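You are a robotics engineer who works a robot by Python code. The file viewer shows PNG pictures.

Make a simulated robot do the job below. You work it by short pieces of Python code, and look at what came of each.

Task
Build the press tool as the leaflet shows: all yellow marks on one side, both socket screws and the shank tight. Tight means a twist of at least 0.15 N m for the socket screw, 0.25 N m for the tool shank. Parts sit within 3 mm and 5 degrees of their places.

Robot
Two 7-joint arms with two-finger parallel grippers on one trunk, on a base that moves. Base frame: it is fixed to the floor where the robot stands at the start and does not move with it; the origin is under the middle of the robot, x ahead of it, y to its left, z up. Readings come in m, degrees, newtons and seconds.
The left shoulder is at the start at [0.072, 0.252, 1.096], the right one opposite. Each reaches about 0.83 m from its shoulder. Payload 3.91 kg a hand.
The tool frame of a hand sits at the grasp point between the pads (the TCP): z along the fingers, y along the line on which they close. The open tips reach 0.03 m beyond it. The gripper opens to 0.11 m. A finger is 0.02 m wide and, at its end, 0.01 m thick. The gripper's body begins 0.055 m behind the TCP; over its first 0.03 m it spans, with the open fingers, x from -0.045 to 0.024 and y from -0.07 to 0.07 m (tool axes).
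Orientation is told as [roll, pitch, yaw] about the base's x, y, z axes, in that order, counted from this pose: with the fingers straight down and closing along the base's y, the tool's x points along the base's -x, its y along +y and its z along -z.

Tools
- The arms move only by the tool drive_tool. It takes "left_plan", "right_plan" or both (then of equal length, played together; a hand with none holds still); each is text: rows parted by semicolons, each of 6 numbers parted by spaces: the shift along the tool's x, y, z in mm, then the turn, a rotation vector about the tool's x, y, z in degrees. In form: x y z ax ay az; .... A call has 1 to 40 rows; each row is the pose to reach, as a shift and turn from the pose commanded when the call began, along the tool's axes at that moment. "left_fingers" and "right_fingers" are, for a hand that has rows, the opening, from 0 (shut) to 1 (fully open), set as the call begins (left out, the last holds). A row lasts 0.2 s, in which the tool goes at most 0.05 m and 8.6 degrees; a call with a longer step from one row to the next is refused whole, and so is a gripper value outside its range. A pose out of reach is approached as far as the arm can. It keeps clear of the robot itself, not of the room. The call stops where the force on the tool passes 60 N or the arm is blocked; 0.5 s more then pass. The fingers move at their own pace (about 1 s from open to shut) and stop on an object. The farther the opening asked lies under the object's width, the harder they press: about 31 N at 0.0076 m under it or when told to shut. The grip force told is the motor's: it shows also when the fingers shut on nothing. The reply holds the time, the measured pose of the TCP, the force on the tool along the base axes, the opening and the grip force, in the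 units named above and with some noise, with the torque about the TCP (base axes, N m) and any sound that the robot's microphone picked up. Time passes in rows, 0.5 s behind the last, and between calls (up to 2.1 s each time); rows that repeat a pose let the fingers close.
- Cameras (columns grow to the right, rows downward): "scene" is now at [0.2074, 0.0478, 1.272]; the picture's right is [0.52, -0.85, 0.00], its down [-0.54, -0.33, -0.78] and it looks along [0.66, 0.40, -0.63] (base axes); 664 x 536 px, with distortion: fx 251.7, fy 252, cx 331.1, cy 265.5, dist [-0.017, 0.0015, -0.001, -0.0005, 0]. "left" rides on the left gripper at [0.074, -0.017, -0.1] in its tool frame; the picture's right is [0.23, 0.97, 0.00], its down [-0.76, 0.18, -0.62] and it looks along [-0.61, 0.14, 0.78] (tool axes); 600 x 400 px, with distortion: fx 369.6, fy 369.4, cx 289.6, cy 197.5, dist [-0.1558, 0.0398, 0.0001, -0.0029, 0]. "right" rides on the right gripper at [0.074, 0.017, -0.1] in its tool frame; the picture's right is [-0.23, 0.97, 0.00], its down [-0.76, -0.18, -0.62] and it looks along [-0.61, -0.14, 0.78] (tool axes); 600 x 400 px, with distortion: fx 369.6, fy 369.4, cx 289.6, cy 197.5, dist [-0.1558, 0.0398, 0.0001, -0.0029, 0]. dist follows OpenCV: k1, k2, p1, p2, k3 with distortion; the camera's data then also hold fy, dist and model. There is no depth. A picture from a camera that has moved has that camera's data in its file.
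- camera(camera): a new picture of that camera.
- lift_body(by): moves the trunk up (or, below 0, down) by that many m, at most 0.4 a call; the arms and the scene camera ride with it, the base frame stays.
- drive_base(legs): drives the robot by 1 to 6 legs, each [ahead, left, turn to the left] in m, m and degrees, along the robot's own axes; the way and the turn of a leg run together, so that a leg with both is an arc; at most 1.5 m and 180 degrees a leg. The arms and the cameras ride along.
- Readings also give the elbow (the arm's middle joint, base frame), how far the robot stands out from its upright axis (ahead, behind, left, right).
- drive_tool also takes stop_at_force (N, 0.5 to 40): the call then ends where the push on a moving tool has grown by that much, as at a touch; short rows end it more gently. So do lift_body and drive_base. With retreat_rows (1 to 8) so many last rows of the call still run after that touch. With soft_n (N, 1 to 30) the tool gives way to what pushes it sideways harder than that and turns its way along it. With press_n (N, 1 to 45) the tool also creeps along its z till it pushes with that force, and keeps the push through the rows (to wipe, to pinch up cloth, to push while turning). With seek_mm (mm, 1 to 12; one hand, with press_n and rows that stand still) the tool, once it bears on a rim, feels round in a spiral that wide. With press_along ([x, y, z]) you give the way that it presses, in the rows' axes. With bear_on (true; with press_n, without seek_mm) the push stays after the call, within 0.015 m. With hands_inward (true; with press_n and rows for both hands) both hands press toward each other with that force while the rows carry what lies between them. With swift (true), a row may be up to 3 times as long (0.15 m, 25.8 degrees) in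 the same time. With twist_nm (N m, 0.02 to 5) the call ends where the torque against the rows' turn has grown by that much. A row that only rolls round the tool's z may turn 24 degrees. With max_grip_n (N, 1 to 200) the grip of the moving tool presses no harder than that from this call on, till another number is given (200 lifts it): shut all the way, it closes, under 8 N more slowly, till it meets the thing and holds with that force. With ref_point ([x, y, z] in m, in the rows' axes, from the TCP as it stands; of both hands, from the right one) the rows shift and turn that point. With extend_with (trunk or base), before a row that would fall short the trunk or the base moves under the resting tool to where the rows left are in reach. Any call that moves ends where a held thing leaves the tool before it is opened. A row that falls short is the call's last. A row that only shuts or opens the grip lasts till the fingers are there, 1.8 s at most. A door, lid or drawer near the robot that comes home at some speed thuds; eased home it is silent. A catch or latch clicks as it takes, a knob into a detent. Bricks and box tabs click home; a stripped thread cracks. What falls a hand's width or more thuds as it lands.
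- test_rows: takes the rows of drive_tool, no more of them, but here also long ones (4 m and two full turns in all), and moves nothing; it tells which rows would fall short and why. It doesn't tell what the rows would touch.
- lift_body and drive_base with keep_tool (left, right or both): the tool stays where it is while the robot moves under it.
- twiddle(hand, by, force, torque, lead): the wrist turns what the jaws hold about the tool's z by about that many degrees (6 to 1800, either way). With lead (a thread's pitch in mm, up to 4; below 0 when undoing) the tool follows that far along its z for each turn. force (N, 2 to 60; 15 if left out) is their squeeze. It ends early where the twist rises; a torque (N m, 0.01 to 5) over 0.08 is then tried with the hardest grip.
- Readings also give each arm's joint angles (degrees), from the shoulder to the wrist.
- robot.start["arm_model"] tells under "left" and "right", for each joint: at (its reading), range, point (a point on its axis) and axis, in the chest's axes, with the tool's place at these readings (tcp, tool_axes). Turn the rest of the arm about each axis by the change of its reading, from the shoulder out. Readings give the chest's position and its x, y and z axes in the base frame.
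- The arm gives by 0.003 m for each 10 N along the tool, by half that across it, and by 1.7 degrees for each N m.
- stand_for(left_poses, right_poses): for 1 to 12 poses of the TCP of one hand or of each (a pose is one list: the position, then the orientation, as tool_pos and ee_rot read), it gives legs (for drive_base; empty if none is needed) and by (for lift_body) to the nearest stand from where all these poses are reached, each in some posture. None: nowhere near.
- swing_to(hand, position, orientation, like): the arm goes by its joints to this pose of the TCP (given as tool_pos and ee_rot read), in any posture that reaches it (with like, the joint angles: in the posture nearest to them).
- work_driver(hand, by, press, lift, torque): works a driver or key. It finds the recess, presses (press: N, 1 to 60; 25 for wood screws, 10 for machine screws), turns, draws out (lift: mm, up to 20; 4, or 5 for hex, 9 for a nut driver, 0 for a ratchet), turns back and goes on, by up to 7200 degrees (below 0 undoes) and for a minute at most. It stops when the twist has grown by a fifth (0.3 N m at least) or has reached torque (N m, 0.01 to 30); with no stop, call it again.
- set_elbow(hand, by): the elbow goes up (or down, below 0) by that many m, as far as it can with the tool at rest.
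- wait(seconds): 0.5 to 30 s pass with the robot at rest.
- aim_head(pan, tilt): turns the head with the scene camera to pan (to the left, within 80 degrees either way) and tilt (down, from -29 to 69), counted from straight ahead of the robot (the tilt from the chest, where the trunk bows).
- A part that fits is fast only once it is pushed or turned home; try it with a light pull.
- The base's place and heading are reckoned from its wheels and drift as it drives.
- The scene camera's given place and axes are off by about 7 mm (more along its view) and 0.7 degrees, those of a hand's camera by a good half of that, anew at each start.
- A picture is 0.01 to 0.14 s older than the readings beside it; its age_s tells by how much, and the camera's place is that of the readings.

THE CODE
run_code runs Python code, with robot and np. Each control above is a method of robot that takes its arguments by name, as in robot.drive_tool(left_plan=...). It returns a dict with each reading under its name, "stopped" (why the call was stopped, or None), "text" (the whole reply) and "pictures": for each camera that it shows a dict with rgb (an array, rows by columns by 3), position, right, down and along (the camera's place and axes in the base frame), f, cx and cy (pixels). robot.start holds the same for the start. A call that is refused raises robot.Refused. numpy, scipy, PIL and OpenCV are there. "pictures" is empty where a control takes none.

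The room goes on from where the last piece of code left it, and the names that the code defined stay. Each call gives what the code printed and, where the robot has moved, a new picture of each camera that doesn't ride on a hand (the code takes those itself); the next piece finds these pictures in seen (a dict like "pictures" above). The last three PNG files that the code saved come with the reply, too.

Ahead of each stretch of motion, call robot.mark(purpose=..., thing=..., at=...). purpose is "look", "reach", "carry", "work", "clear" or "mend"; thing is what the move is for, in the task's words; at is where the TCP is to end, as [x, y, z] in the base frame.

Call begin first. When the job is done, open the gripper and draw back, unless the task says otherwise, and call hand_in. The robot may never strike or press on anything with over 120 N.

Request:
begin()

```text
The code runs in /workdir/runs/start0.
clock: 0.0
left_tool_pos: [0.3363, 0.3997, 1.0746]
left_ee_rot: [0.0, 0.0, 0.0]
left_force: [-0.4, -0.3, 0.5]
left_torque: [-0.02, 0.03, -0.03]
left_grip_width: 0.11
left_finger_force: 0.1
left_joint angles: [42.2, 112.3, 8.6, 125.5, 120.2, -93.7, 35.8]
left_elbow: [0.0729, 0.5584, 1.2303]
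right_tool_pos: [0.3371, -0.3202, 1.1235]
right_ee_rot: [-0.1, 0.0, -0.1]
right_force: [0.0, 0.2, 0.0]
right_torque: [-0.01, -0.01, -0.03]
right_grip_width: 0.11
right_finger_force: 0.0
right_joint angles: [28.3, 123.6, 30.3, 124.8, -47.3, 90.3, -135.1]
right_elbow: [0.1038, -0.5206, 1.2925]
trunk travel left (down, up): [-0.36, 0.154]
robot x, y, heading: [0.0022, 0.0022, -0.3]
stands out: [0.39, 0.304, 0.638, 0.601]
chest position: [0.0548, -0.0006, 1.1052]
chest axes: [[0.8654, 0.0, -0.5011], [0.0, 1.0, 0.0], [0.5011, 0.0, 0.8654]]
head pan, tilt: [31.3, 39.1]
at 0 s; pictures: scene
```

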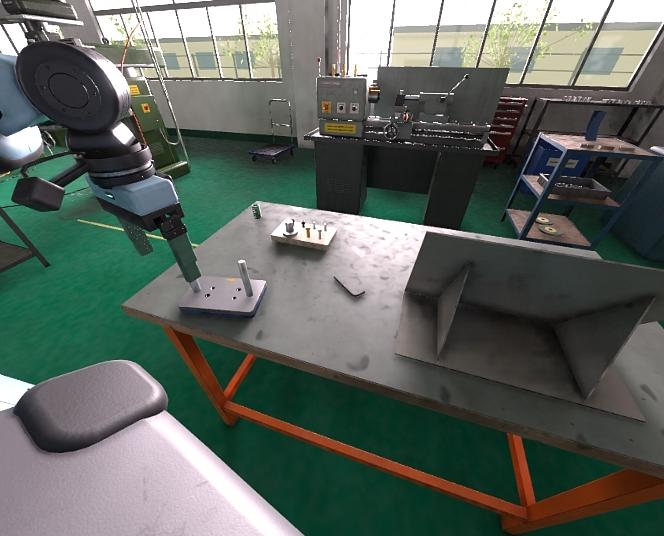

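```python
import numpy as np, cv2, json
from PIL import Image
s=robot.start
for k,v in s.items():
    if k not in('pictures',): print(k, v if k!='text' else '')
print(s['pictures'].keys())
for k,v in s['pictures']['scene'].items():
    if k!='rgb': print(k,v)
def save(p,name,scale=2,box=None):
    im=Image.fromarray(p['rgb'] if isinstance(p,dict) else p)
    if box: im=im.crop(box)
    im=im.resize((int(im.width*scale),int(im.height*scale)),Image.LANCZOS)
    im.save(name)
l=robot.camera(camera='left')['pictures']['left']
r=robot.camera(camera='right')['pictures']['right']
save(l,'l.png');save(r,'r.png')
save(s['pictures']['scene'],'s.png',4,(120,180,420,360))
```

```text
stopped None
text 
clock 0.0
left_tool_pos [0.3363, 0.3997, 1.0746]
left_ee_rot [0.0, 0.0, 0.0]
left_force [-0.4, -0.3, 0.5]
left_torque [-0.02, 0.03, -0.03]
left_grip_width 0.11
left_finger_force 0.1
left_joint angles [42.2, 112.3, 8.6, 125.5, 120.2, -93.7, 35.8]
left_elbow [0.0729, 0.5584, 1.2303]
right_tool_pos [0.3371, -0.3202, 1.1235]
right_ee_rot [-0.1, 0.0, -0.1]
right_force [0.0, 0.2, 0.0]
right_torque [-0.01, -0.01, -0.03]
right_grip_width 0.11
right_finger_force 0.0
right_joint angles [28.3, 123.6, 30.3, 124.8, -47.3, 90.3, -135.1]
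right_elbow [0.1038, -0.5206, 1.2925]
trunk travel left (down, up) [-0.36, 0.154]
robot x, y, heading [0.0022, 0.0022, -0.3]
stands out [0.39, 0.304, 0.638, 0.601]
chest position [0.0548, -0.0006, 1.1052]
chest axes [[0.8654, 0.0, -0.5011], [0.0, 1.0, 0.0], [0.5011, 0.0, 0.8654]]
head pan, tilt [31.3, 39.1]
arm_model {'left': {'at': [42.24, 112.31, 8.58, 125.49, 120.17, -93.67, 35.76], 'range': [[-66.0, 170.0], [-23.0, 147.0], [-147.0, 147.0], [2.0, 144.0], [-164.0, 164.0], [-115.0, 115.0], [-172.0, 172.0]], 'point': [[0.02, 0.182, 0.0], [0.02, 0.252, 0.0], [-0.0055, 0.3444, 0.0281], [-0.0458, 0.5582, 0.1166], [0.0249, 0.5225, 0.1821], [0.1646, 0.4006, 0.2785], [0.1921, 0.4006, 0.2309]], 'axis': [[0.0, -1.0, 0.0], [0.7403, 0.0, 0.6722], [0.2552, -0.9251, -0.2811], [0.7254, 0.3754, -0.5769], [-0.6687, 0.5832, -0.4612], [-0.5057, -0.8114, -0.2929], [-0.5012, 0.0, 0.8653]], 'slides': [False, False, False, False, False, False, False], 'tcp': [0.2598, 0.4006, 0.114], 'tool_axes': [[-0.8653, 0.0, -0.5012], [0.0, 1.0, 0.0], [0.5012, 0.0, -0.8653]]}, 'right': {'at': [28.3, 123.62, 30.27, 124.82, -47.26, 90.33, -135.11], 'range': [[-66.0, 170.0], [-23.0, 147.0], [-147.0, 147.0], [2.0, 144.0], [-164.0, 164.0], [-115.0, 115.0], [-172.0, 172.0]], 'point': [[0.02, -0.182, 0.0], [0.02, -0.252, 0.0], [-0.0062, -0.3351, 0.0487], [-0.0505, -0.5208, 0.1856], [0.0127, -0.4672, 0.2465], [0.1403, -0.32, 0.3219], [0.1679, -0.32, 0.2743]], 'axis': [[0.0, -1.0, 0.0], [-0.8805, 0.0, -0.474], [-0.2625, -0.8327, 0.4875], [-0.7848, 0.4782, 0.3943], [0.6108, 0.7046, 0.3611], [-0.6098, 0.7096, -0.353], [0.5014, 0.0005, -0.8652]], 'slides': [False, False, False, False, False, False, False], 'tcp': [0.2356, -0.3199, 0.1575], 'tool_axes': [[-0.8652, 0.0016, -0.5014], [0.0011, 1.0, 0.0012], [0.5014, 0.0005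, -0.8652]]}}
dict_keys(['scene', 'right', 'left'])
position [0.2074 0.0478 1.272 ]
right [ 0.5201 -0.8541  0.    ]
down [-0.5386 -0.328  -0.7761]
along [ 0.6629  0.4036 -0.6306]
f 251.7
cx 331.1
cy 265.5
fy 252.0
dist [-0.017   0.0015 -0.001  -0.0005  0.    ]
model radial
age_s 0.021
at 0 s; pictures: l.png, r.png, s.png
```

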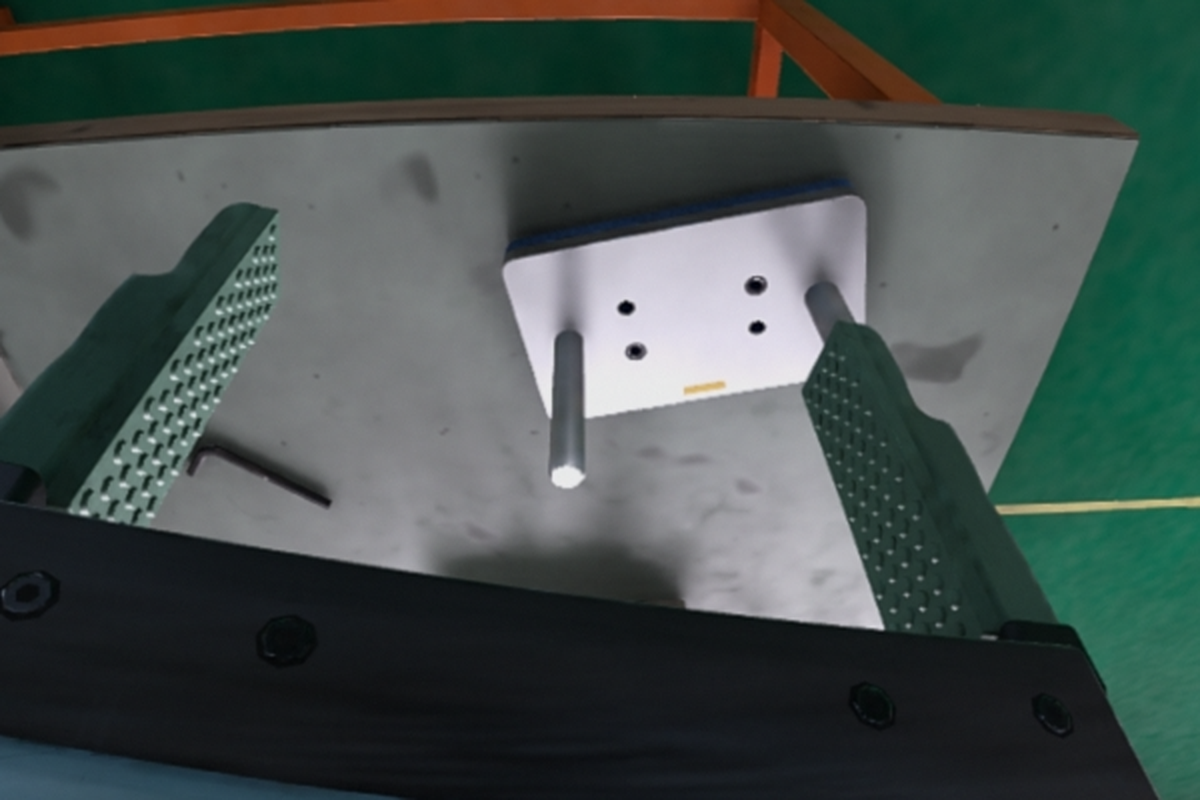

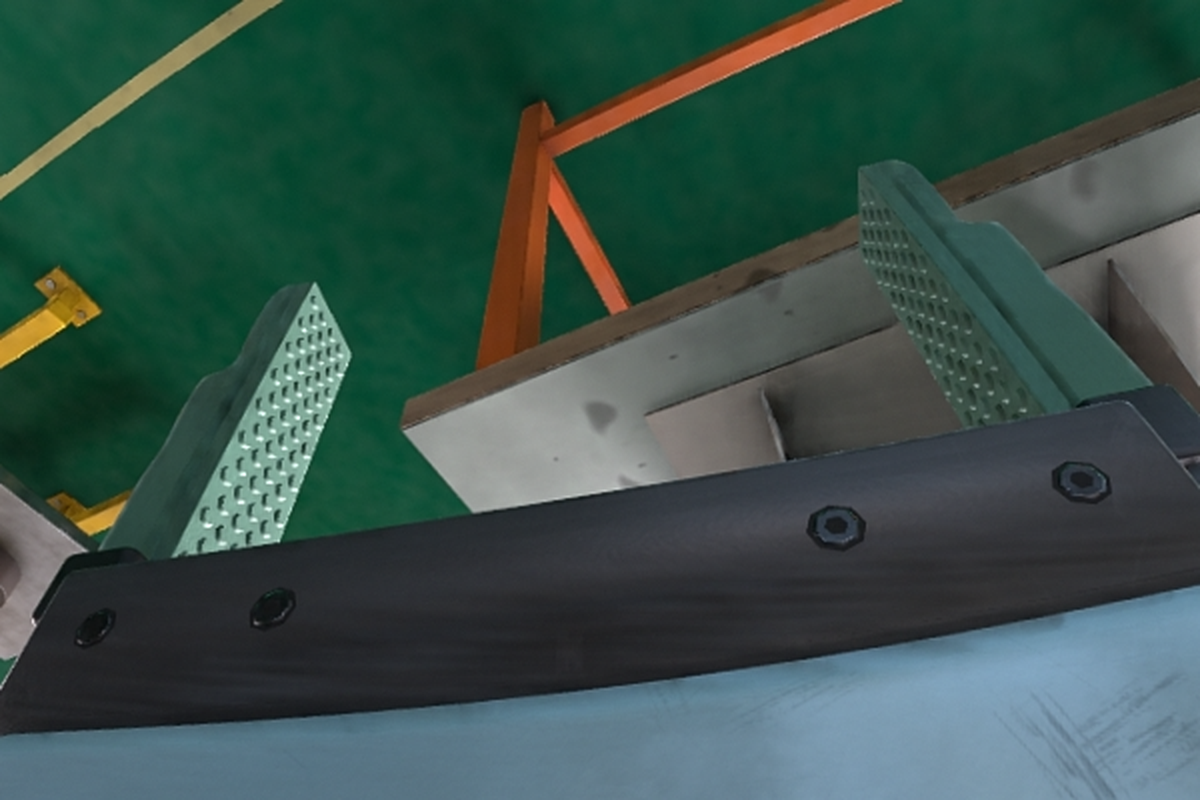

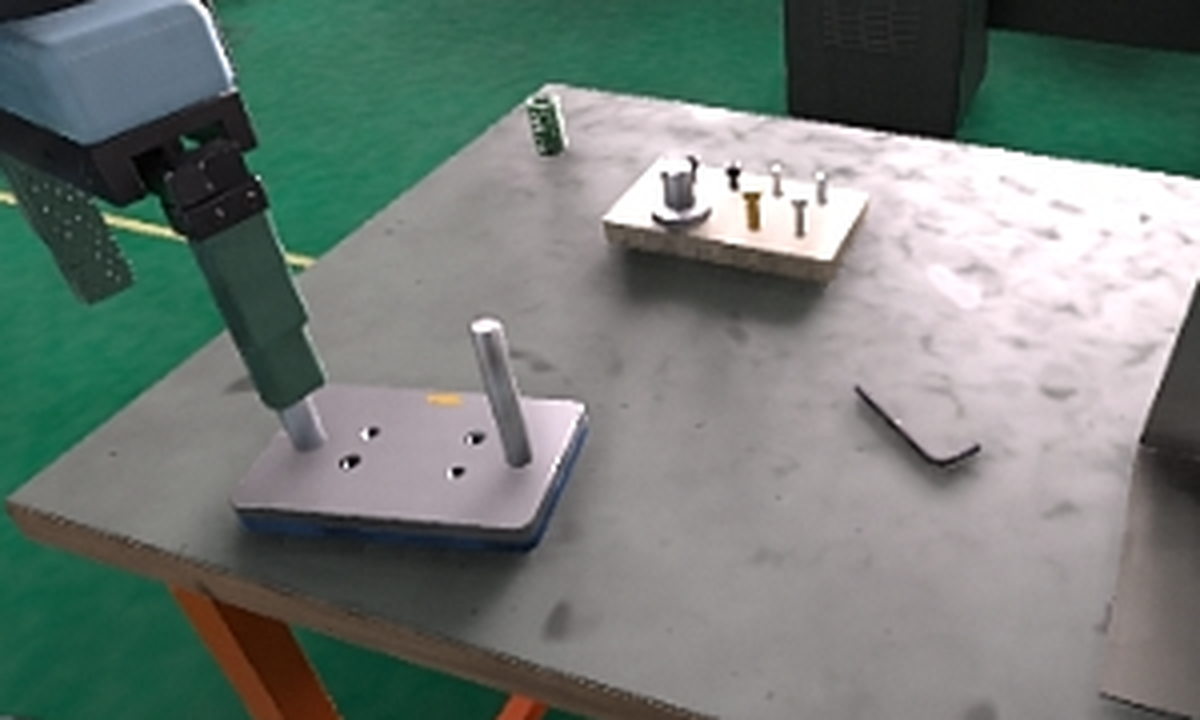

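```python
robot.mark(purpose="look",thing="leaflet and remaining press tool parts",at=[0.3363,0.3997,1.0746])
o=robot.aim_head(pan=-25,tilt=30)
print(o['text'])
S0=s['pictures']['scene']
p=robot.camera(camera='scene')['pictures']['scene'];S1=p
save(p,'s.png',2)
```

```text
clock: 1.7
left_tool_pos: [0.3363, 0.3997, 1.0746]
left_ee_rot: [0.0, 0.0, 0.0]
left_force: [-0.8, -0.7, -0.1]
left_torque: [-0.05, 0.02, 0.01]
left_grip_width: 0.11
left_finger_force: 0.1
left_joint angles: [42.2, 112.3, 8.6, 125.5, 120.2, -93.7, 35.8]
left_elbow: [0.0729, 0.5584, 1.2303]
right_tool_pos: [0.3371, -0.3202, 1.1235]
right_ee_rot: [-0.1, 0.0, -0.1]
right_force: [0.4, 0.3, -0.1]
right_torque: [0.02, -0.06, 0.02]
right_grip_width: 0.11
right_finger_force: 0.2
right_joint angles: [28.3, 123.6, 30.3, 124.8, -47.3, 90.3, -135.1]
right_elbow: [0.1038, -0.5206, 1.2925]
trunk travel left (down, up): [-0.36, 0.154]
robot x, y, heading: [0.0022, 0.0022, -0.3]
stands out: [0.389, 0.304, 0.638, 0.601]
chest position: [0.0548, -0.0006, 1.1052]
chest axes: [[0.8654, 0.0, -0.5011], [0.0, 1.0, 0.0], [0.5011, 0.0, 0.8654]]
head pan, tilt: [-25.1, 29.9]
at 2 s; pictures: scene, s.png
```

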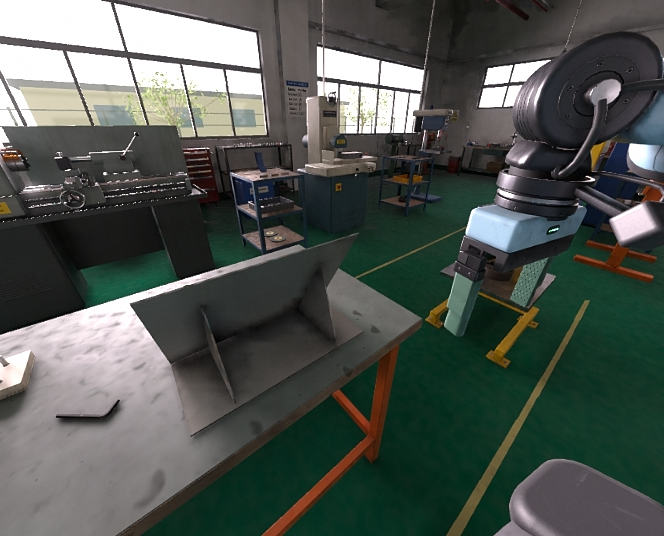

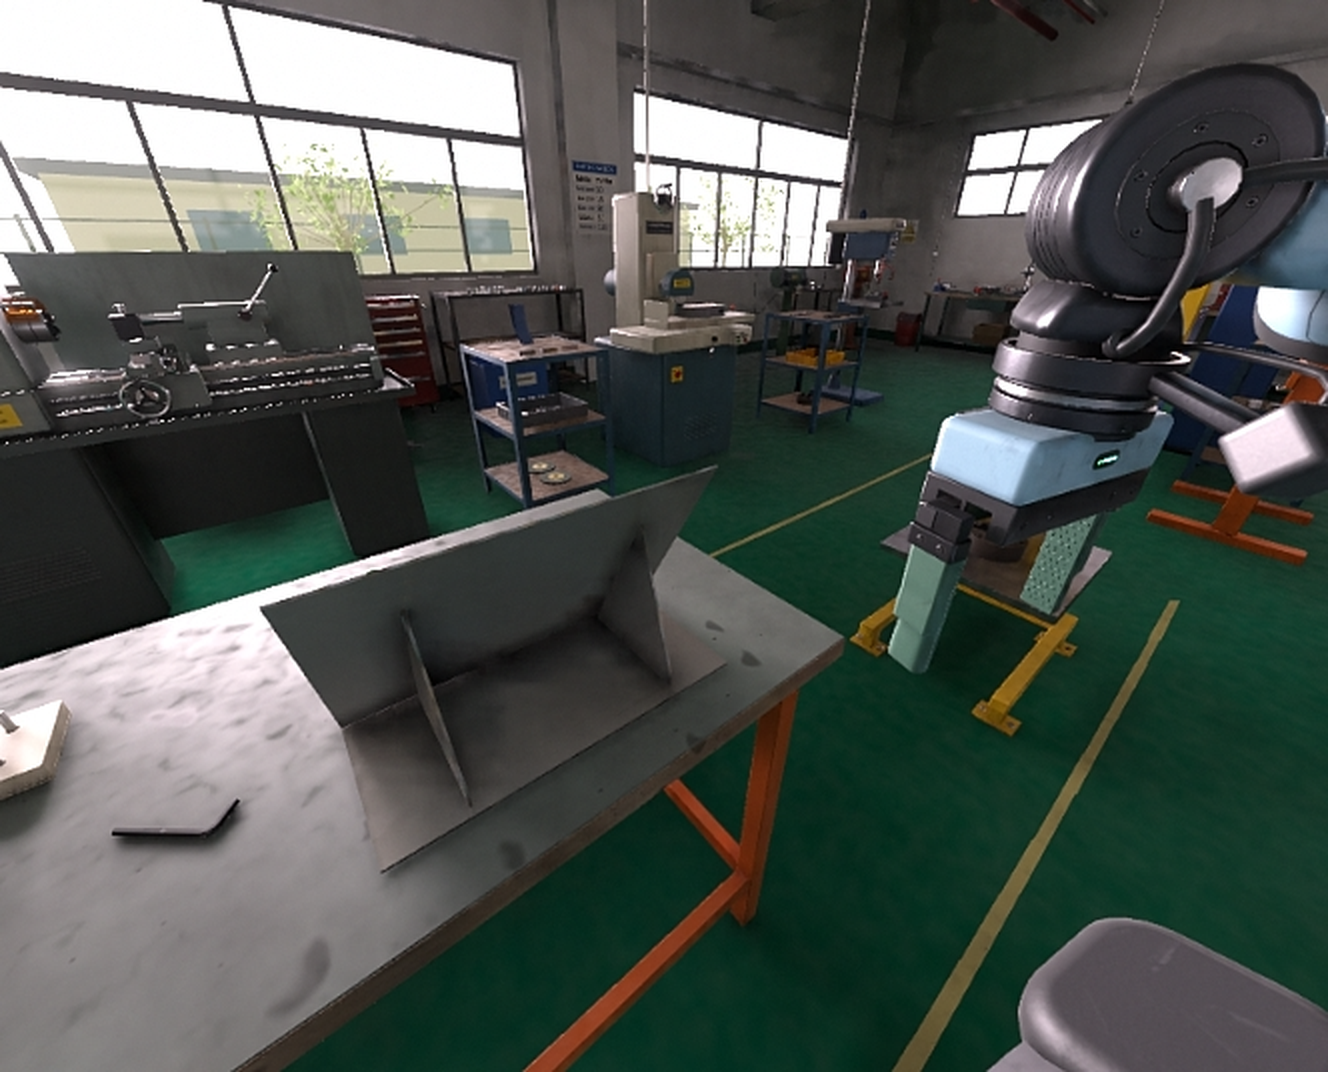

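```python
from scipy.spatial.transform import Rotation as Rot
def Kof(p): return np.array([[p['f'],0,p['cx']],[0,p.get('fy',p['f']),p['cy']],[0,0,1.]])
def Rc(p): return np.array([p['right'],p['down'],p['along']]).T
def ray(p,u,v):
    x=cv2.undistortPointsIter(np.array([[[u,v]]],float),Kof(p),np.array(p['dist'],float),None,None,(3,100,1e-9))[0,0]
    d=Rc(p)@np.array([x[0],x[1],1.]);return np.array(p['position'],float),d/np.linalg.norm(d)
def onz(p,u,v,z):
    o,d=ray(p,u,v);return o+d*(z-o[2])/d[2]
def proj(p,P):
    P=np.atleast_2d(np.array(P,float));c=(P-np.array(p['position']))@Rc(p)
    return cv2.projectPoints(c,np.zeros(3),np.zeros(3),Kof(p),np.array(p['dist'],float))[0][:,0,:].squeeze()
def tri(*obs):
    A=np.zeros((3,3));b=np.zeros(3);R=[]
    for p,u,v in obs:
        o,d=ray(p,u,v);M=np.eye(3)-np.outer(d,d);A+=M;b+=M@o;R.append((o,M))
    X=np.linalg.solve(A,b);return X,[round(float(np.linalg.norm(M@(X-o))),4) for o,M in R]
np.set_printoptions(precision=4,suppress=True)
L0=l;R0=r
def sc(u,v): return (S0,120+u/4-.4,180+v/4-.4)
print('corner',tri(sc(7,500),(L0,1138/2,140/2)))
print('pillar top',tri(sc(487,325),(L0,567/2,476/2)))
print('holes',tri(sc(350,462),(L0,756/2,285/2)),tri(sc(370,433),(L0,757/2,327/2)),tri(sc(457,472),(L0,626/2,307/2)),tri(sc(475,438),(L0,636/2,351/2)))
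print('key',tri(sc(857,388),(L0,330/2,503/2),(S1,113/2,832/2)))
print('plate top L',tri((S0,427,232),(S1,262/2,607/2)))
print('table corner R',tri((R0,403/2,428/2),(S1,843/2,638/2)))
```

```text
corner (array([0.2986, 0.7059, 0.809 ]), [0.0053, 0.0053])
pillar top (array([0.4693, 0.4259, 0.9517]), [0.007, 0.007])
holes (array([0.4151, 0.5106, 0.8509]), [0.0075, 0.0075]) (array([0.4364, 0.5186, 0.8538]), [0.008, 0.008]) (array([0.4416, 0.4497, 0.8527]), [0.0077, 0.0077]) (array([0.4659, 0.4615, 0.8539]), [0.0076, 0.0076])
key (array([0.6462, 0.3009, 0.8332]), [0.0095, 0.0072, 0.0031])
plate top L (array([0.5905, 0.0976, 1.0597]), [0.0037, 0.0037])
table corner R (array([ 0.6302, -0.5429,  0.7575]), [0.0018, 0.0018])
at 2 s; pictures: none, as the robot has not moved
```

```python
z=.82
for n,uv in dict(cFL=(122,305),cBL=(255,201),front=(663,487),back=(663,265),tray1=(271,240),tray2=(327,250),spring=(257,218),aFL=(396,354),aBL=(404,291),aFR=(644,421)).items(): print(n,onz(S0,*uv,z))
for n,uv in dict(cFR=(421,319),cBR=(300,245),aFL=(191,436),aFR=(364,332),aBL=(170,363)).items(): print(n,onz(S1,*uv,z))
print(onz(S1,359,233,1.06),onz(S1,131,303,1.06))
save(S0,'s.png',2)
save(S1,'s1.png',5,(110,215,380,325))
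```

```text
cFL [0.2915 0.6882 0.82  ]
cBL [0.8811 0.8292 0.82  ]
front [ 0.5048 -0.3124  0.82  ]
back [ 1.1887 -0.4937  0.82  ]
tray1 [0.693  0.5725 0.82  ]
tray2 [0.7406 0.3872 0.82  ]
spring [0.778  0.7173 0.82  ]
aFL [0.511  0.0811 0.82  ]
aBL [0.6912 0.1258 0.82  ]
aFR [ 0.6033 -0.3144  0.82  ]
cFR [ 0.5841 -0.4834  0.82  ]
cBR [ 1.1708 -0.3385  0.82  ]
aFL [0.522  0.0819 0.82  ]
aFR [ 0.6087 -0.3172  0.82  ]
aBL [0.709  0.1262 0.82  ]
[ 0.6847 -0.3318  1.06  ] [0.5986 0.1001 1.06  ]
at 2 s; pictures: s.png, s1.png
```

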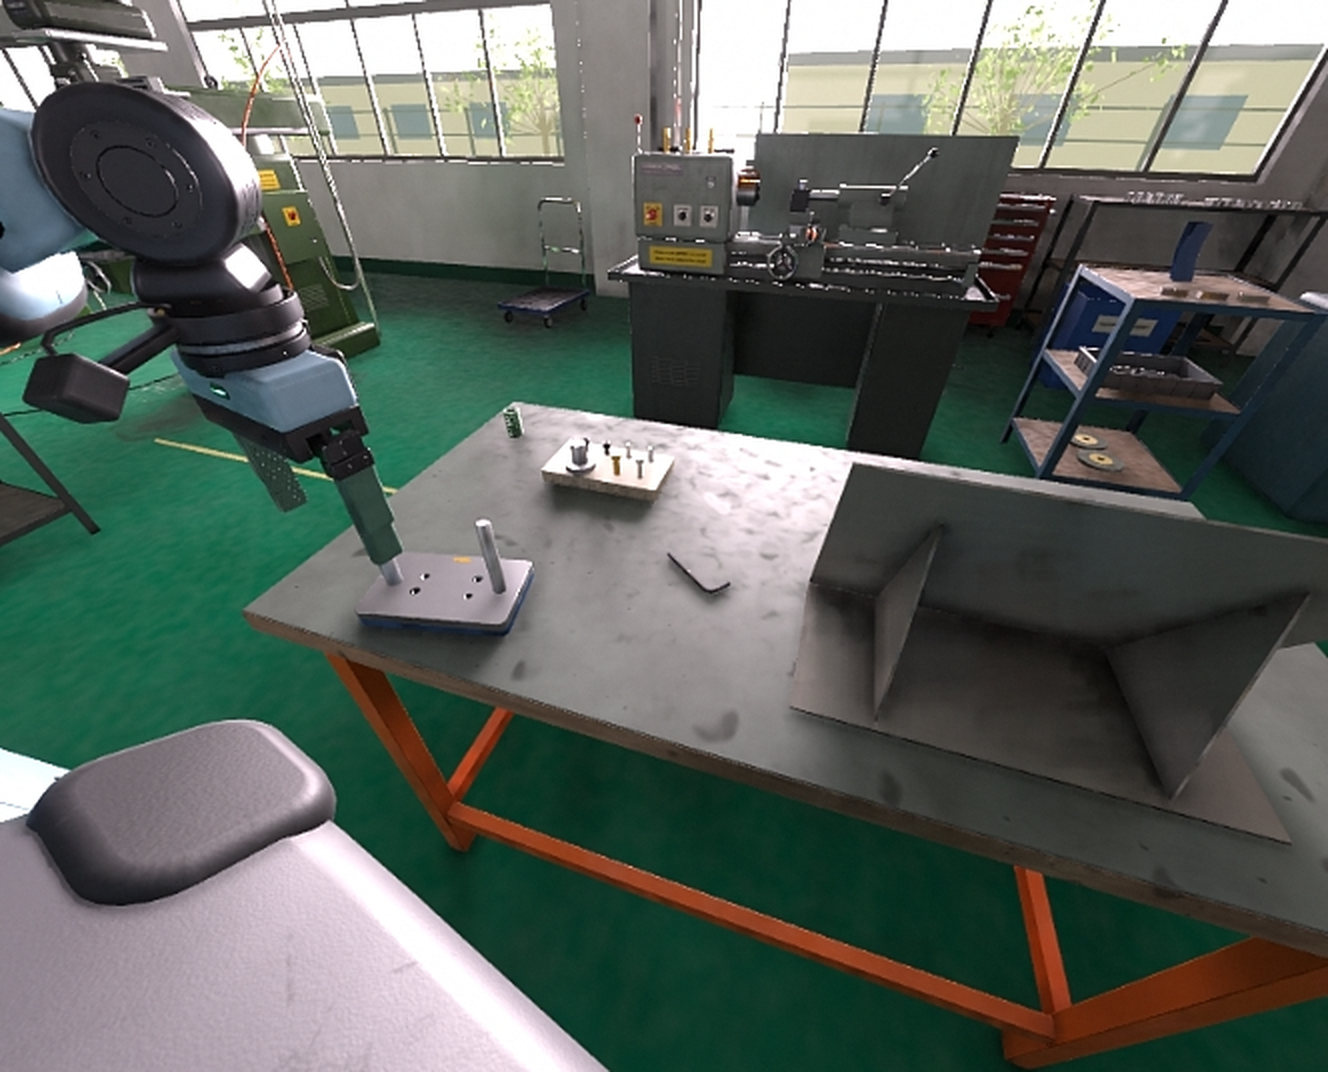

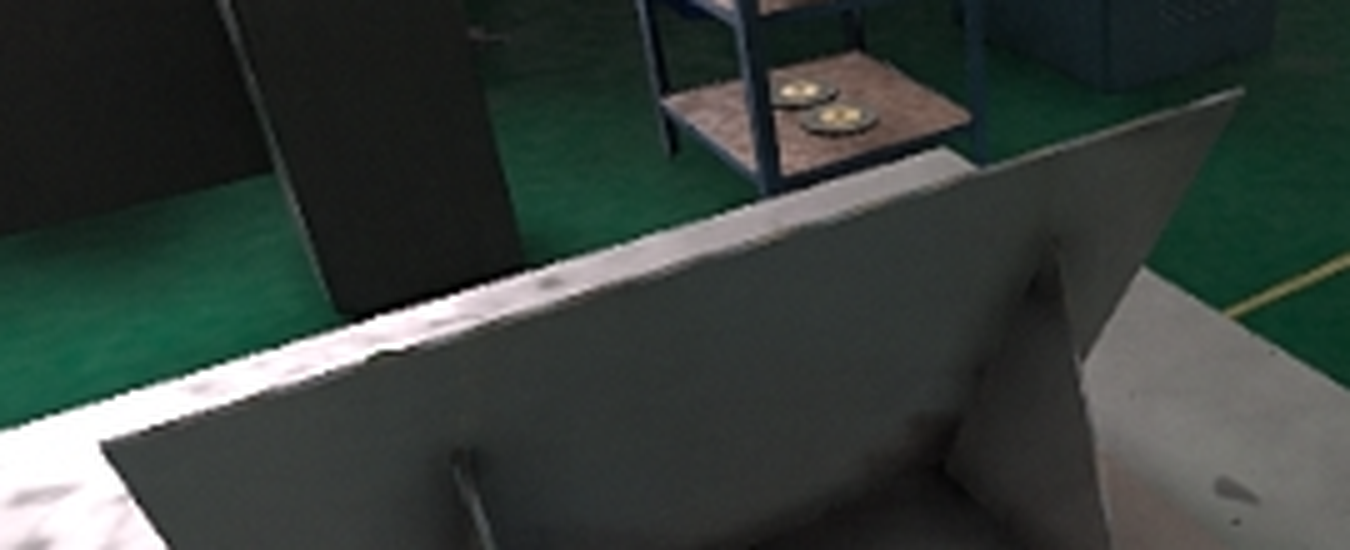

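```python
for n,uv in dict(latheL=(317,209),latheL2=(360,214),latheR=(424,222),latheR2=(460,228),trolley=(275,163),trolley2=(252,159),mill=(190,172),mill2=(160,182),shelfL=(48,266),cart1=(503,222),cart2=(519,243),cart3=(590,250)).items(): print(n,onz(S0,*uv,0))
for n,uv in dict(latheR=(180,278),latheR2=(214,268),y1=(435,325),y2=(500,364),cart=(263,255),cart2=(244,245)).items(): print(n,onz(S1,*uv,0))
o=robot.aim_head(pan=72,tilt=25)
S2=robot.camera(camera='scene')['pictures']['scene']
save(S2,'s.png',2)
```

```text
latheL [2.3096 1.5104 0.    ]
latheL2 [2.452  1.0518 0.    ]
latheR [2.6382 0.4171 0.    ]
latheR2 [2.7058 0.0795 0.    ]
trolley [3.3087 2.9944 0.    ]
trolley2 [3.2736 3.4708 0.    ]
mill [2.334  3.8034 0.    ]
mill2 [1.8708 3.8041 0.    ]
shelfL [0.3387 2.8215 0.    ]
cart1 [ 3.0671 -0.2806  0.    ]
cart2 [ 2.709  -0.4311  0.    ]
cart3 [ 2.9157 -0.9805  0.    ]
latheR [2.6334 0.4097 0.    ]
latheR2 [ 2.6976  0.1048 -0.    ]
y1 [ 1.1344 -1.3069  0.    ]
y2 [ 0.7041 -1.4151  0.    ]
cart [ 2.7726 -0.405   0.    ]
cart2 [ 3.1285 -0.2532  0.    ]
at 4 s; pictures: scene, s.png
```

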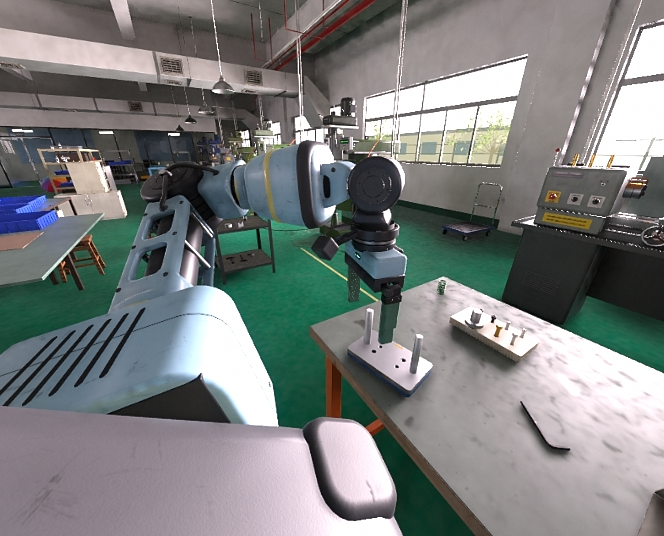

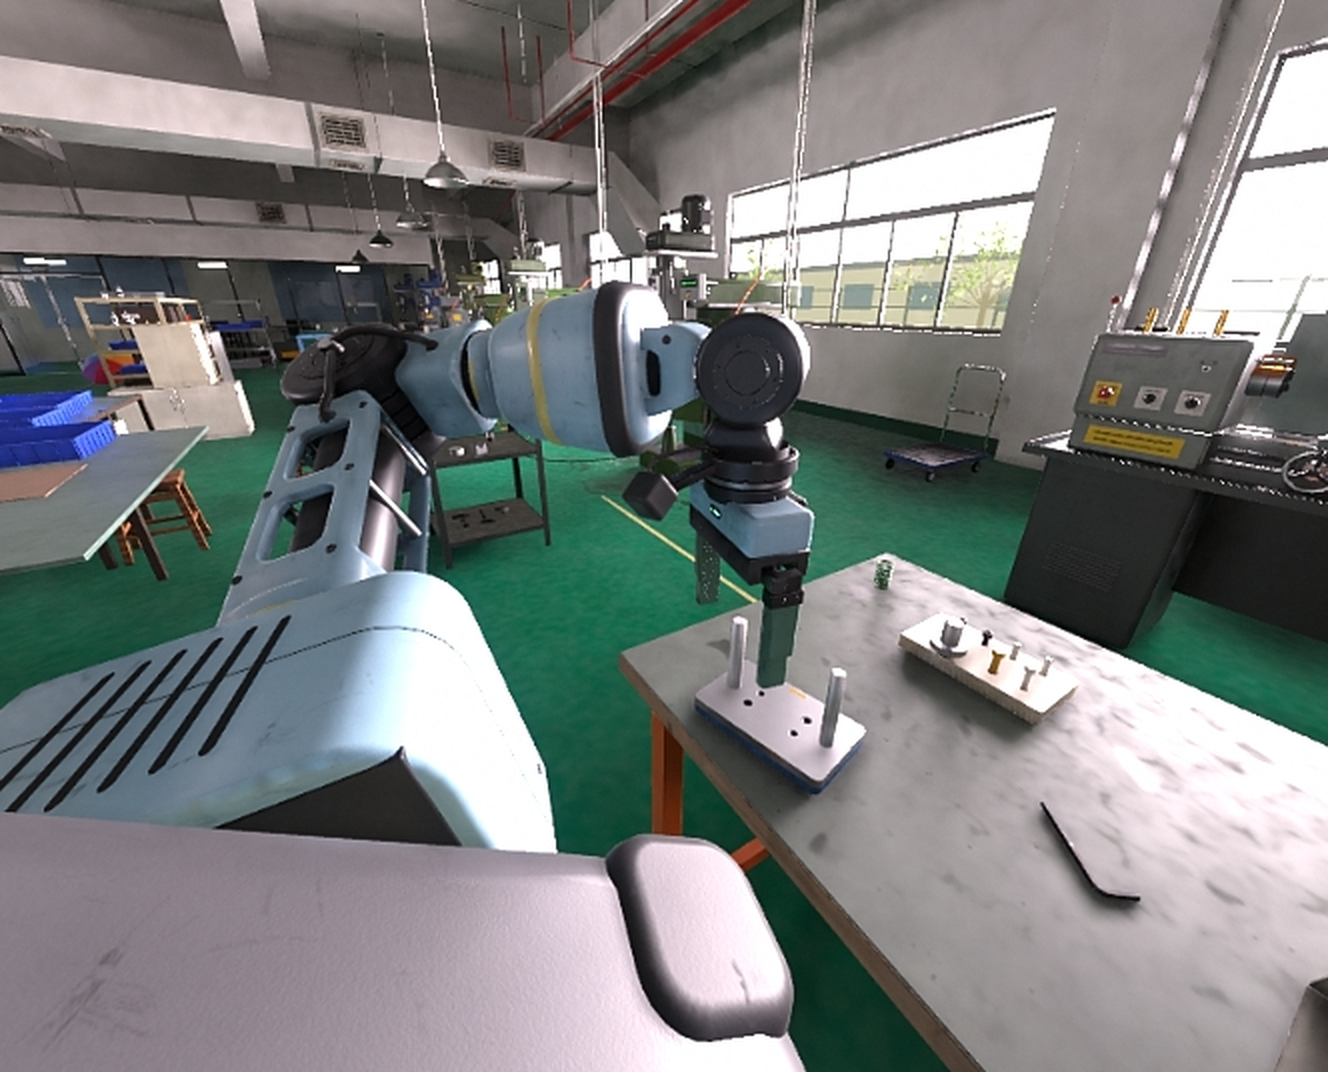

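```python
TC=np.array([0.732,0.175]);th=np.radians(13.9);U=np.array([np.cos(th),np.sin(th)]);V=np.array([-np.sin(th),np.cos(th)])
def uv_(P): d=np.array(P[:2])-TC;return np.round([d@U,d@V],3)
for n,(a,b,z) in dict(bigcorner=(44,280,.75),bigfar=(103,214,.75),leg=(82,290,0),stool=(105,274,0),shelf1=(225,286,0),shelf2=(274,273,0),lathetray=(512,222,.85)).items():
    P=onz(S2,a,b,z);print(n,P,uv_(P))
def sim(legs,x=0,y=0,h=0):
    h=np.radians(h)
    for a,l_,t in legs:
        for i in range(200):
            h+=np.radians(t)/400
            x+=(a*np.cos(h)-l_*np.sin(h))/200;y+=(a*np.sin(h)+l_*np.cos(h))/200
            h+=np.radians(t)/400
            if i in(99,199): print(round(x,3),round(y,3),round(np.degrees(h),1),uv_((x,y)))
sim([[-0.2,0.55,0],[-0.12,0.85,-76]])
```

```text
bigcorner [-0.7963  1.4675  0.75  ] [-1.173  1.622]
bigfar [-1.1568  2.9516  0.75  ] [-1.166  3.149]
leg [-1.5827  2.961   0.    ] [-1.578  3.26 ]
stool [-1.5254  3.3226  0.    ] [-1.435  3.598]
shelf1 [-0.1877  2.605   0.    ] [-0.309  2.58 ]
shelf2 [0.3329 2.7543 0.    ] [0.232 2.6  ]
lathetray [1.8361 1.2908 0.85  ] [1.34  0.818]
-0.1 0.275 0.0 [-0.784  0.297]
-0.2 0.55 0.0 [-0.815  0.588]
-0.12 0.964 -38.0 [-0.637  0.97 ]
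0.198 1.24 -76.0 [-0.262  1.162]
at 4 s; pictures: none, as the robot has not moved
```

```python
legs=[[-0.2,0.55,0],[-0.12,0.85,-76],[0.03,0.55,0]]
sim(legs)
robot.mark(purpose="look",thing="leaflet, from the front of the bench",at=[1.2,1.11,1.075])
o=robot.drive_base(legs=legs)
print(o['text'])
S3=robot.camera(camera='scene')['pictures']['scene']
save(S3,'s.png',2)
```

```text
-0.1 0.275 0.0 [-0.784  0.297]
-0.2 0.55 0.0 [-0.815  0.588]
-0.12 0.964 -38.0 [-0.637  0.97 ]
0.198 1.24 -76.0 [-0.262  1.162]
0.468 1.292 -76.0 [0.013 1.148]
0.739 1.344 -76.0 [0.288 1.133]
clock: 21.4
left_tool_pos: [1.2101, 1.1017, 1.0747]
left_ee_rot: [0.0, 0.1, -77.0]
left_force: [-0.7, -0.5, 0.1]
left_torque: [-0.01, 0.0, -0.02]
left_grip_width: 0.11
left_finger_force: 0.0
left_joint angles: [42.2, 112.3, 8.6, 125.5, 120.2, -93.7, 35.8]
left_elbow: [1.3052, 1.3939, 1.229]
right_tool_pos: [0.5075, 0.9382, 1.1246]
right_ee_rot: [-0.1, 0.0, -77.3]
right_force: [0.3, 0.2, 0.8]
right_torque: [0.02, 0.08, 0.01]
right_grip_width: 0.11
right_finger_force: 0.0
right_joint angles: [28.3, 123.6, 30.3, 124.8, -47.3, 90.3, -135.1]
right_elbow: [0.256, 1.1198, 1.2907]
trunk travel left (down, up): [-0.36, 0.154]
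robot x, y, heading: [0.7413, 1.3389, -77.2]
stands out: [0.389, 0.304, 0.638, 0.6]
chest position: [0.7532, 1.2854, 1.1051]
chest axes: [[0.1932, -0.8435, -0.5012], [0.9747, 0.2236, -0.0006], [0.1126, -0.4884, 0.8653]]
head pan, tilt: [72.0, 24.9]
cut short: leg 2
at 21 s; pictures: scene, s.png
```

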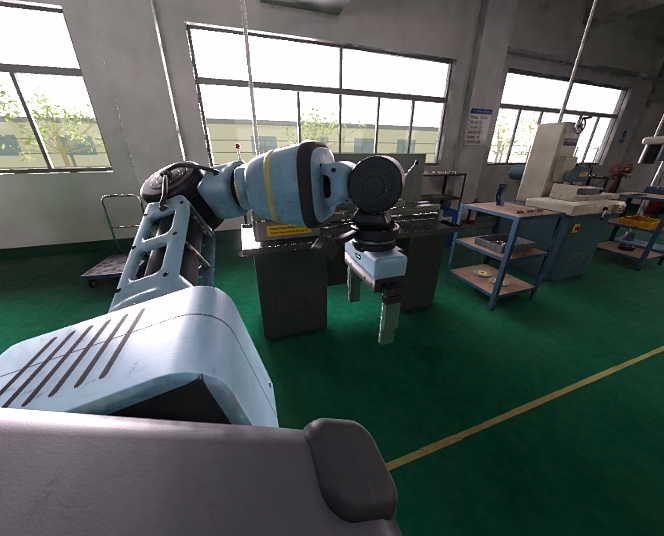

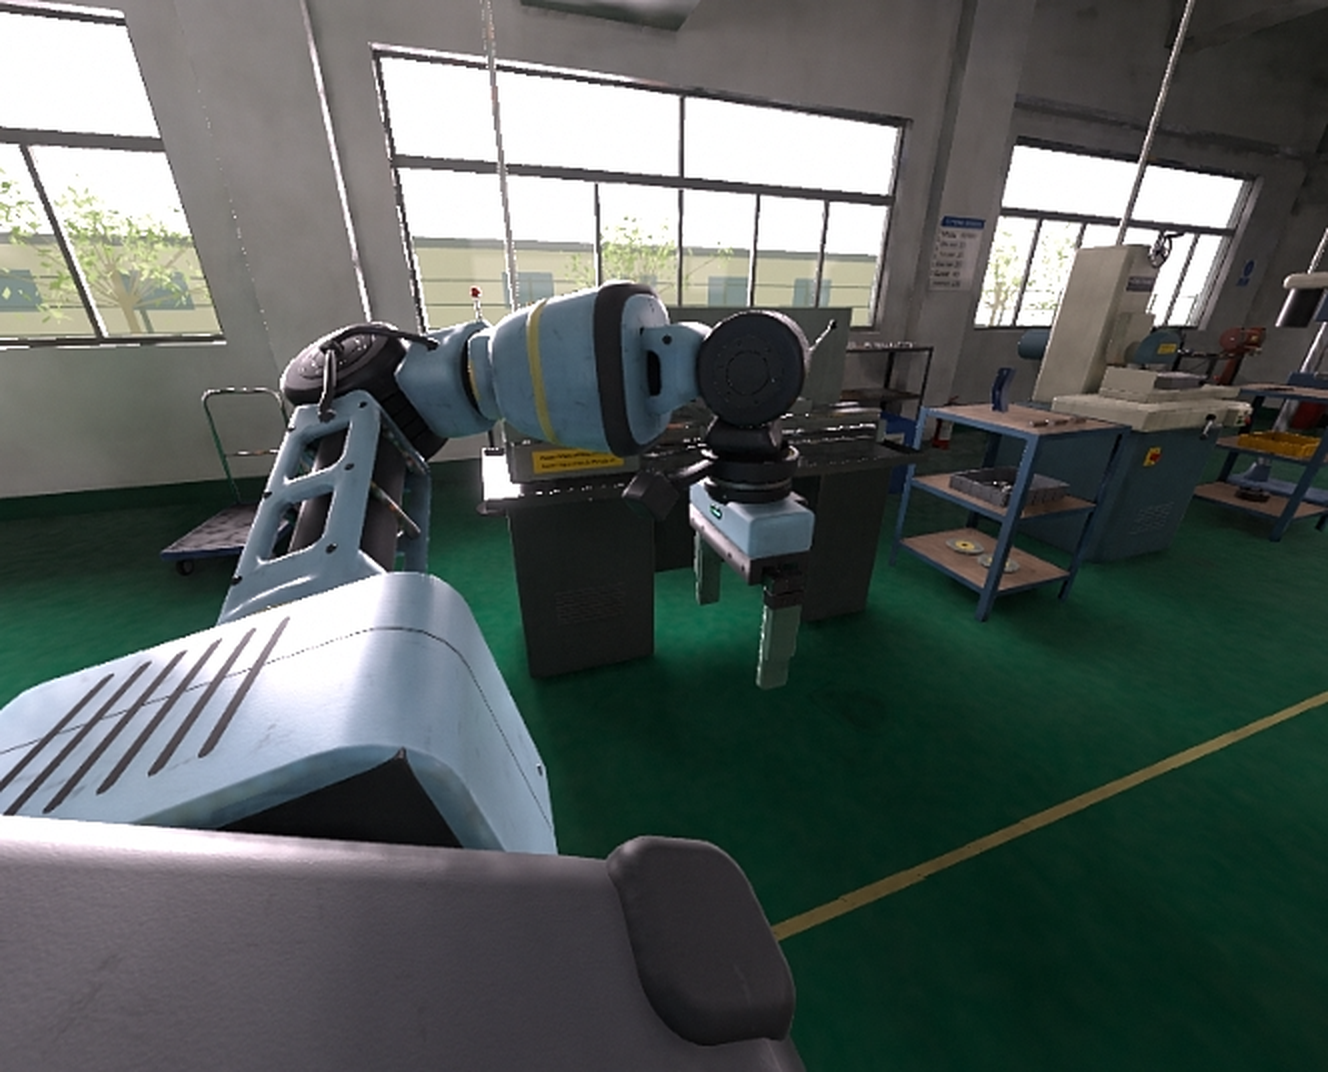

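```python
print(o['stopped'])
P=tri((S3,240,256),(S0,304,136),(S2,512,222));print(P,uv_(P[0]))
legs=[[0.0,0.83,-89],[0.04,0.62,0]]
sim(legs,0.7413,1.3389,-77.2)
robot.mark(purpose="look",thing="leaflet, from the front of the bench",at=[1.27,-0.12,1.075])
o=robot.drive_base(legs=legs)
print(o['text'])
o=robot.aim_head(pan=8,tilt=33)
S4=robot.camera(camera='scene')['pictures']['scene']
save(S4,'s.png',2)
```

```text
None
(array([2.295 , 1.6203, 0.7236]), [0.0087, 0.0044, 0.0043]) [1.864 1.028]
1.14 1.272 -121.7 [0.66  0.967]
1.379 0.945 -166.2 [0.813 0.592]
1.433 0.639 -166.2 [0.792 0.282]
1.488 0.334 -166.2 [ 0.772 -0.028]
clock: 34.9
left_tool_pos: [1.2929, -0.1242, 1.0748]
left_ee_rot: [0.0, 0.0, -164.7]
left_force: [0.0, -0.1, -0.8]
left_torque: [-0.01, 0.01, 0.0]
left_grip_width: 0.11
left_finger_force: 0.2
left_joint angles: [42.2, 112.3, 8.6, 125.5, 120.2, -93.7, 35.8]
left_elbow: [1.5877, -0.2059, 1.2289]
right_tool_pos: [1.1012, 0.57, 1.1246]
right_ee_rot: [0.0, 0.1, -164.8]
right_force: [0.6, 0.1, -0.5]
right_torque: [-0.03, -0.01, -0.02]
right_grip_width: 0.11
right_finger_force: 0.0
right_joint angles: [28.3, 123.6, 30.3, 124.8, -47.3, 90.3, -135.1]
right_elbow: [1.2701, 0.827, 1.291]
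trunk travel left (down, up): [-0.36, 0.154]
robot x, y, heading: [1.5118, 0.3515, -164.8]
stands out: [0.389, 0.304, 0.638, 0.601]
chest position: [1.4589, 0.3354, 1.1052]
chest axes: [[-0.8345, -0.2295, -0.501], [0.2652, -0.9642, -0.0002], [-0.4831, -0.133, 0.8654]]
head pan, tilt: [72.0, 24.9]
cut short: leg 1
at 37 s; pictures: scene, s.png
```

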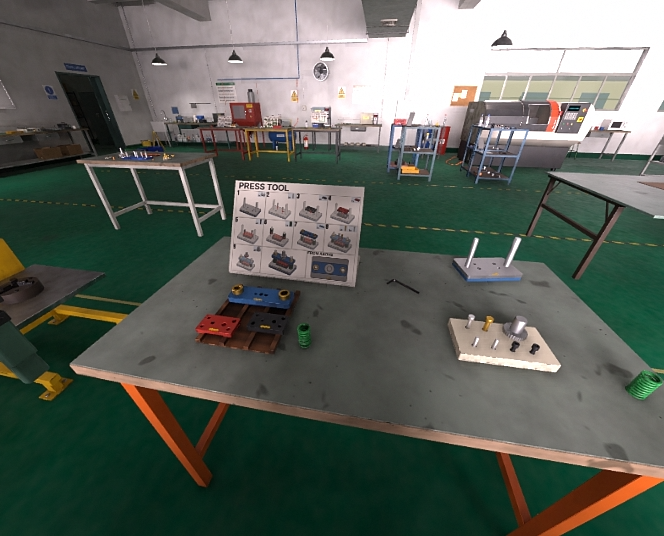

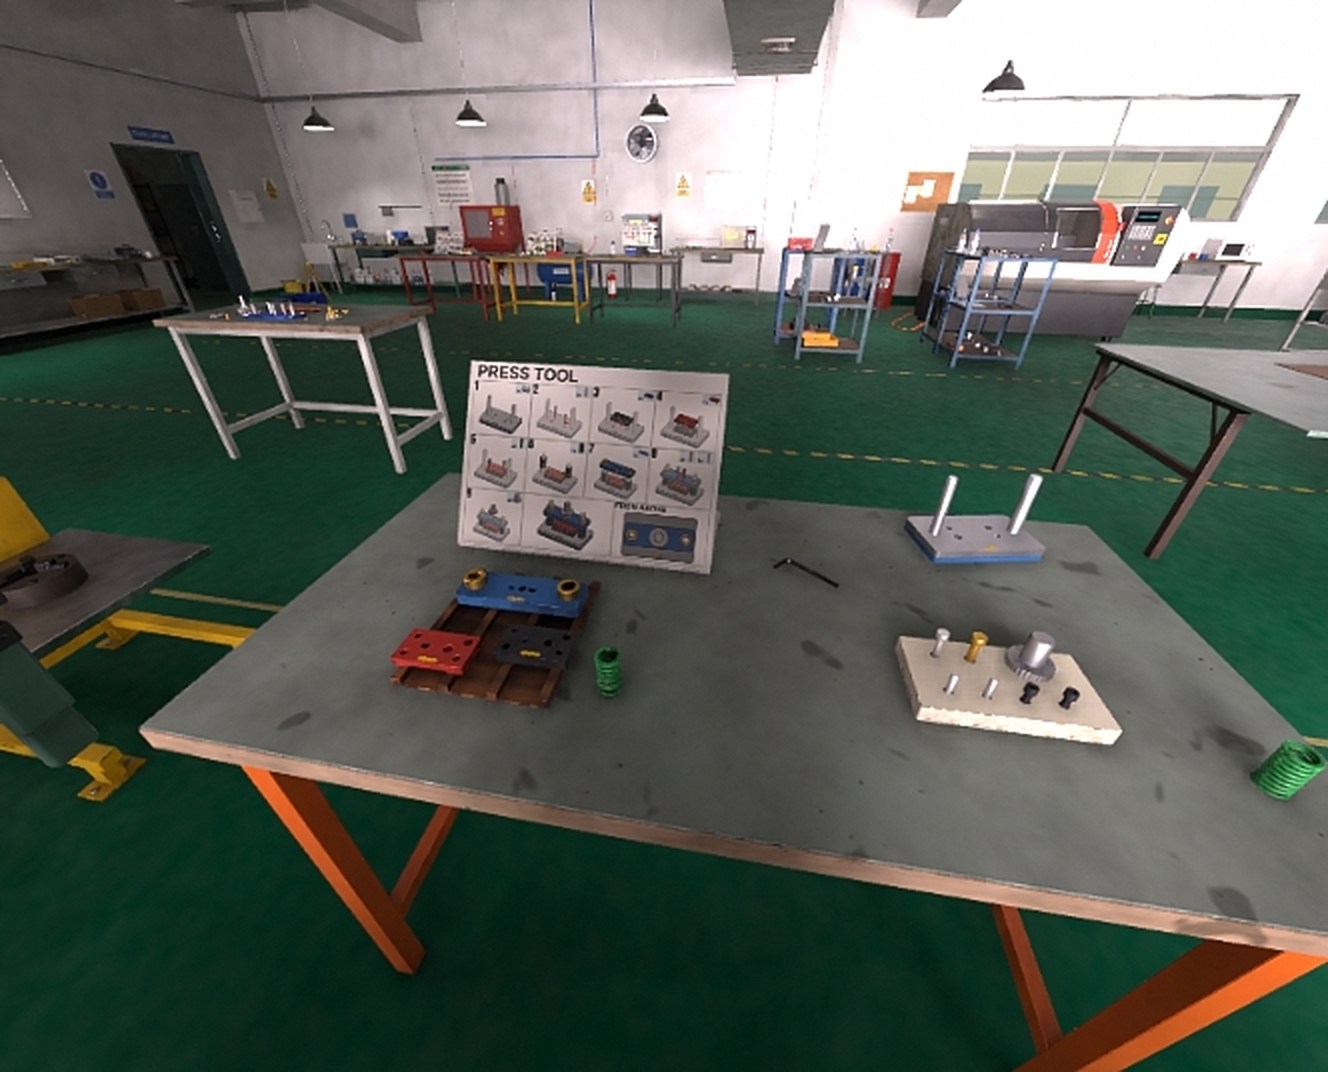

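```python
def shot(cam,n=6):
    ps=[robot.camera(camera=cam) for i in range(n)]
    p=dict(ps[-1]['pictures'][cam])
    p['rgb']=np.clip(np.mean([q['pictures'][cam]['rgb'].astype(float) for q in ps],0)+.5,0,255).astype(np.uint8)
    for k in('position','right','down','along'): p[k]=np.mean([q['pictures'][cam][k] for q in ps],0)
    p['o']={k:v for k,v in ps[-1].items() if k!='pictures'}
    return p
S4=shot('scene',8)
print(S4['o'])
save(S4,'s.png',9,(222,174,372,294))
save(S4,'s1.png',9,(185,275,325,365))
save(S4,'s2.png',9,(440,305,570,380))
```

```text
{'stopped': None, 'text': 'taken', 'taken': ''}
at 37 s; pictures: s.png, s1.png, s2.png
```

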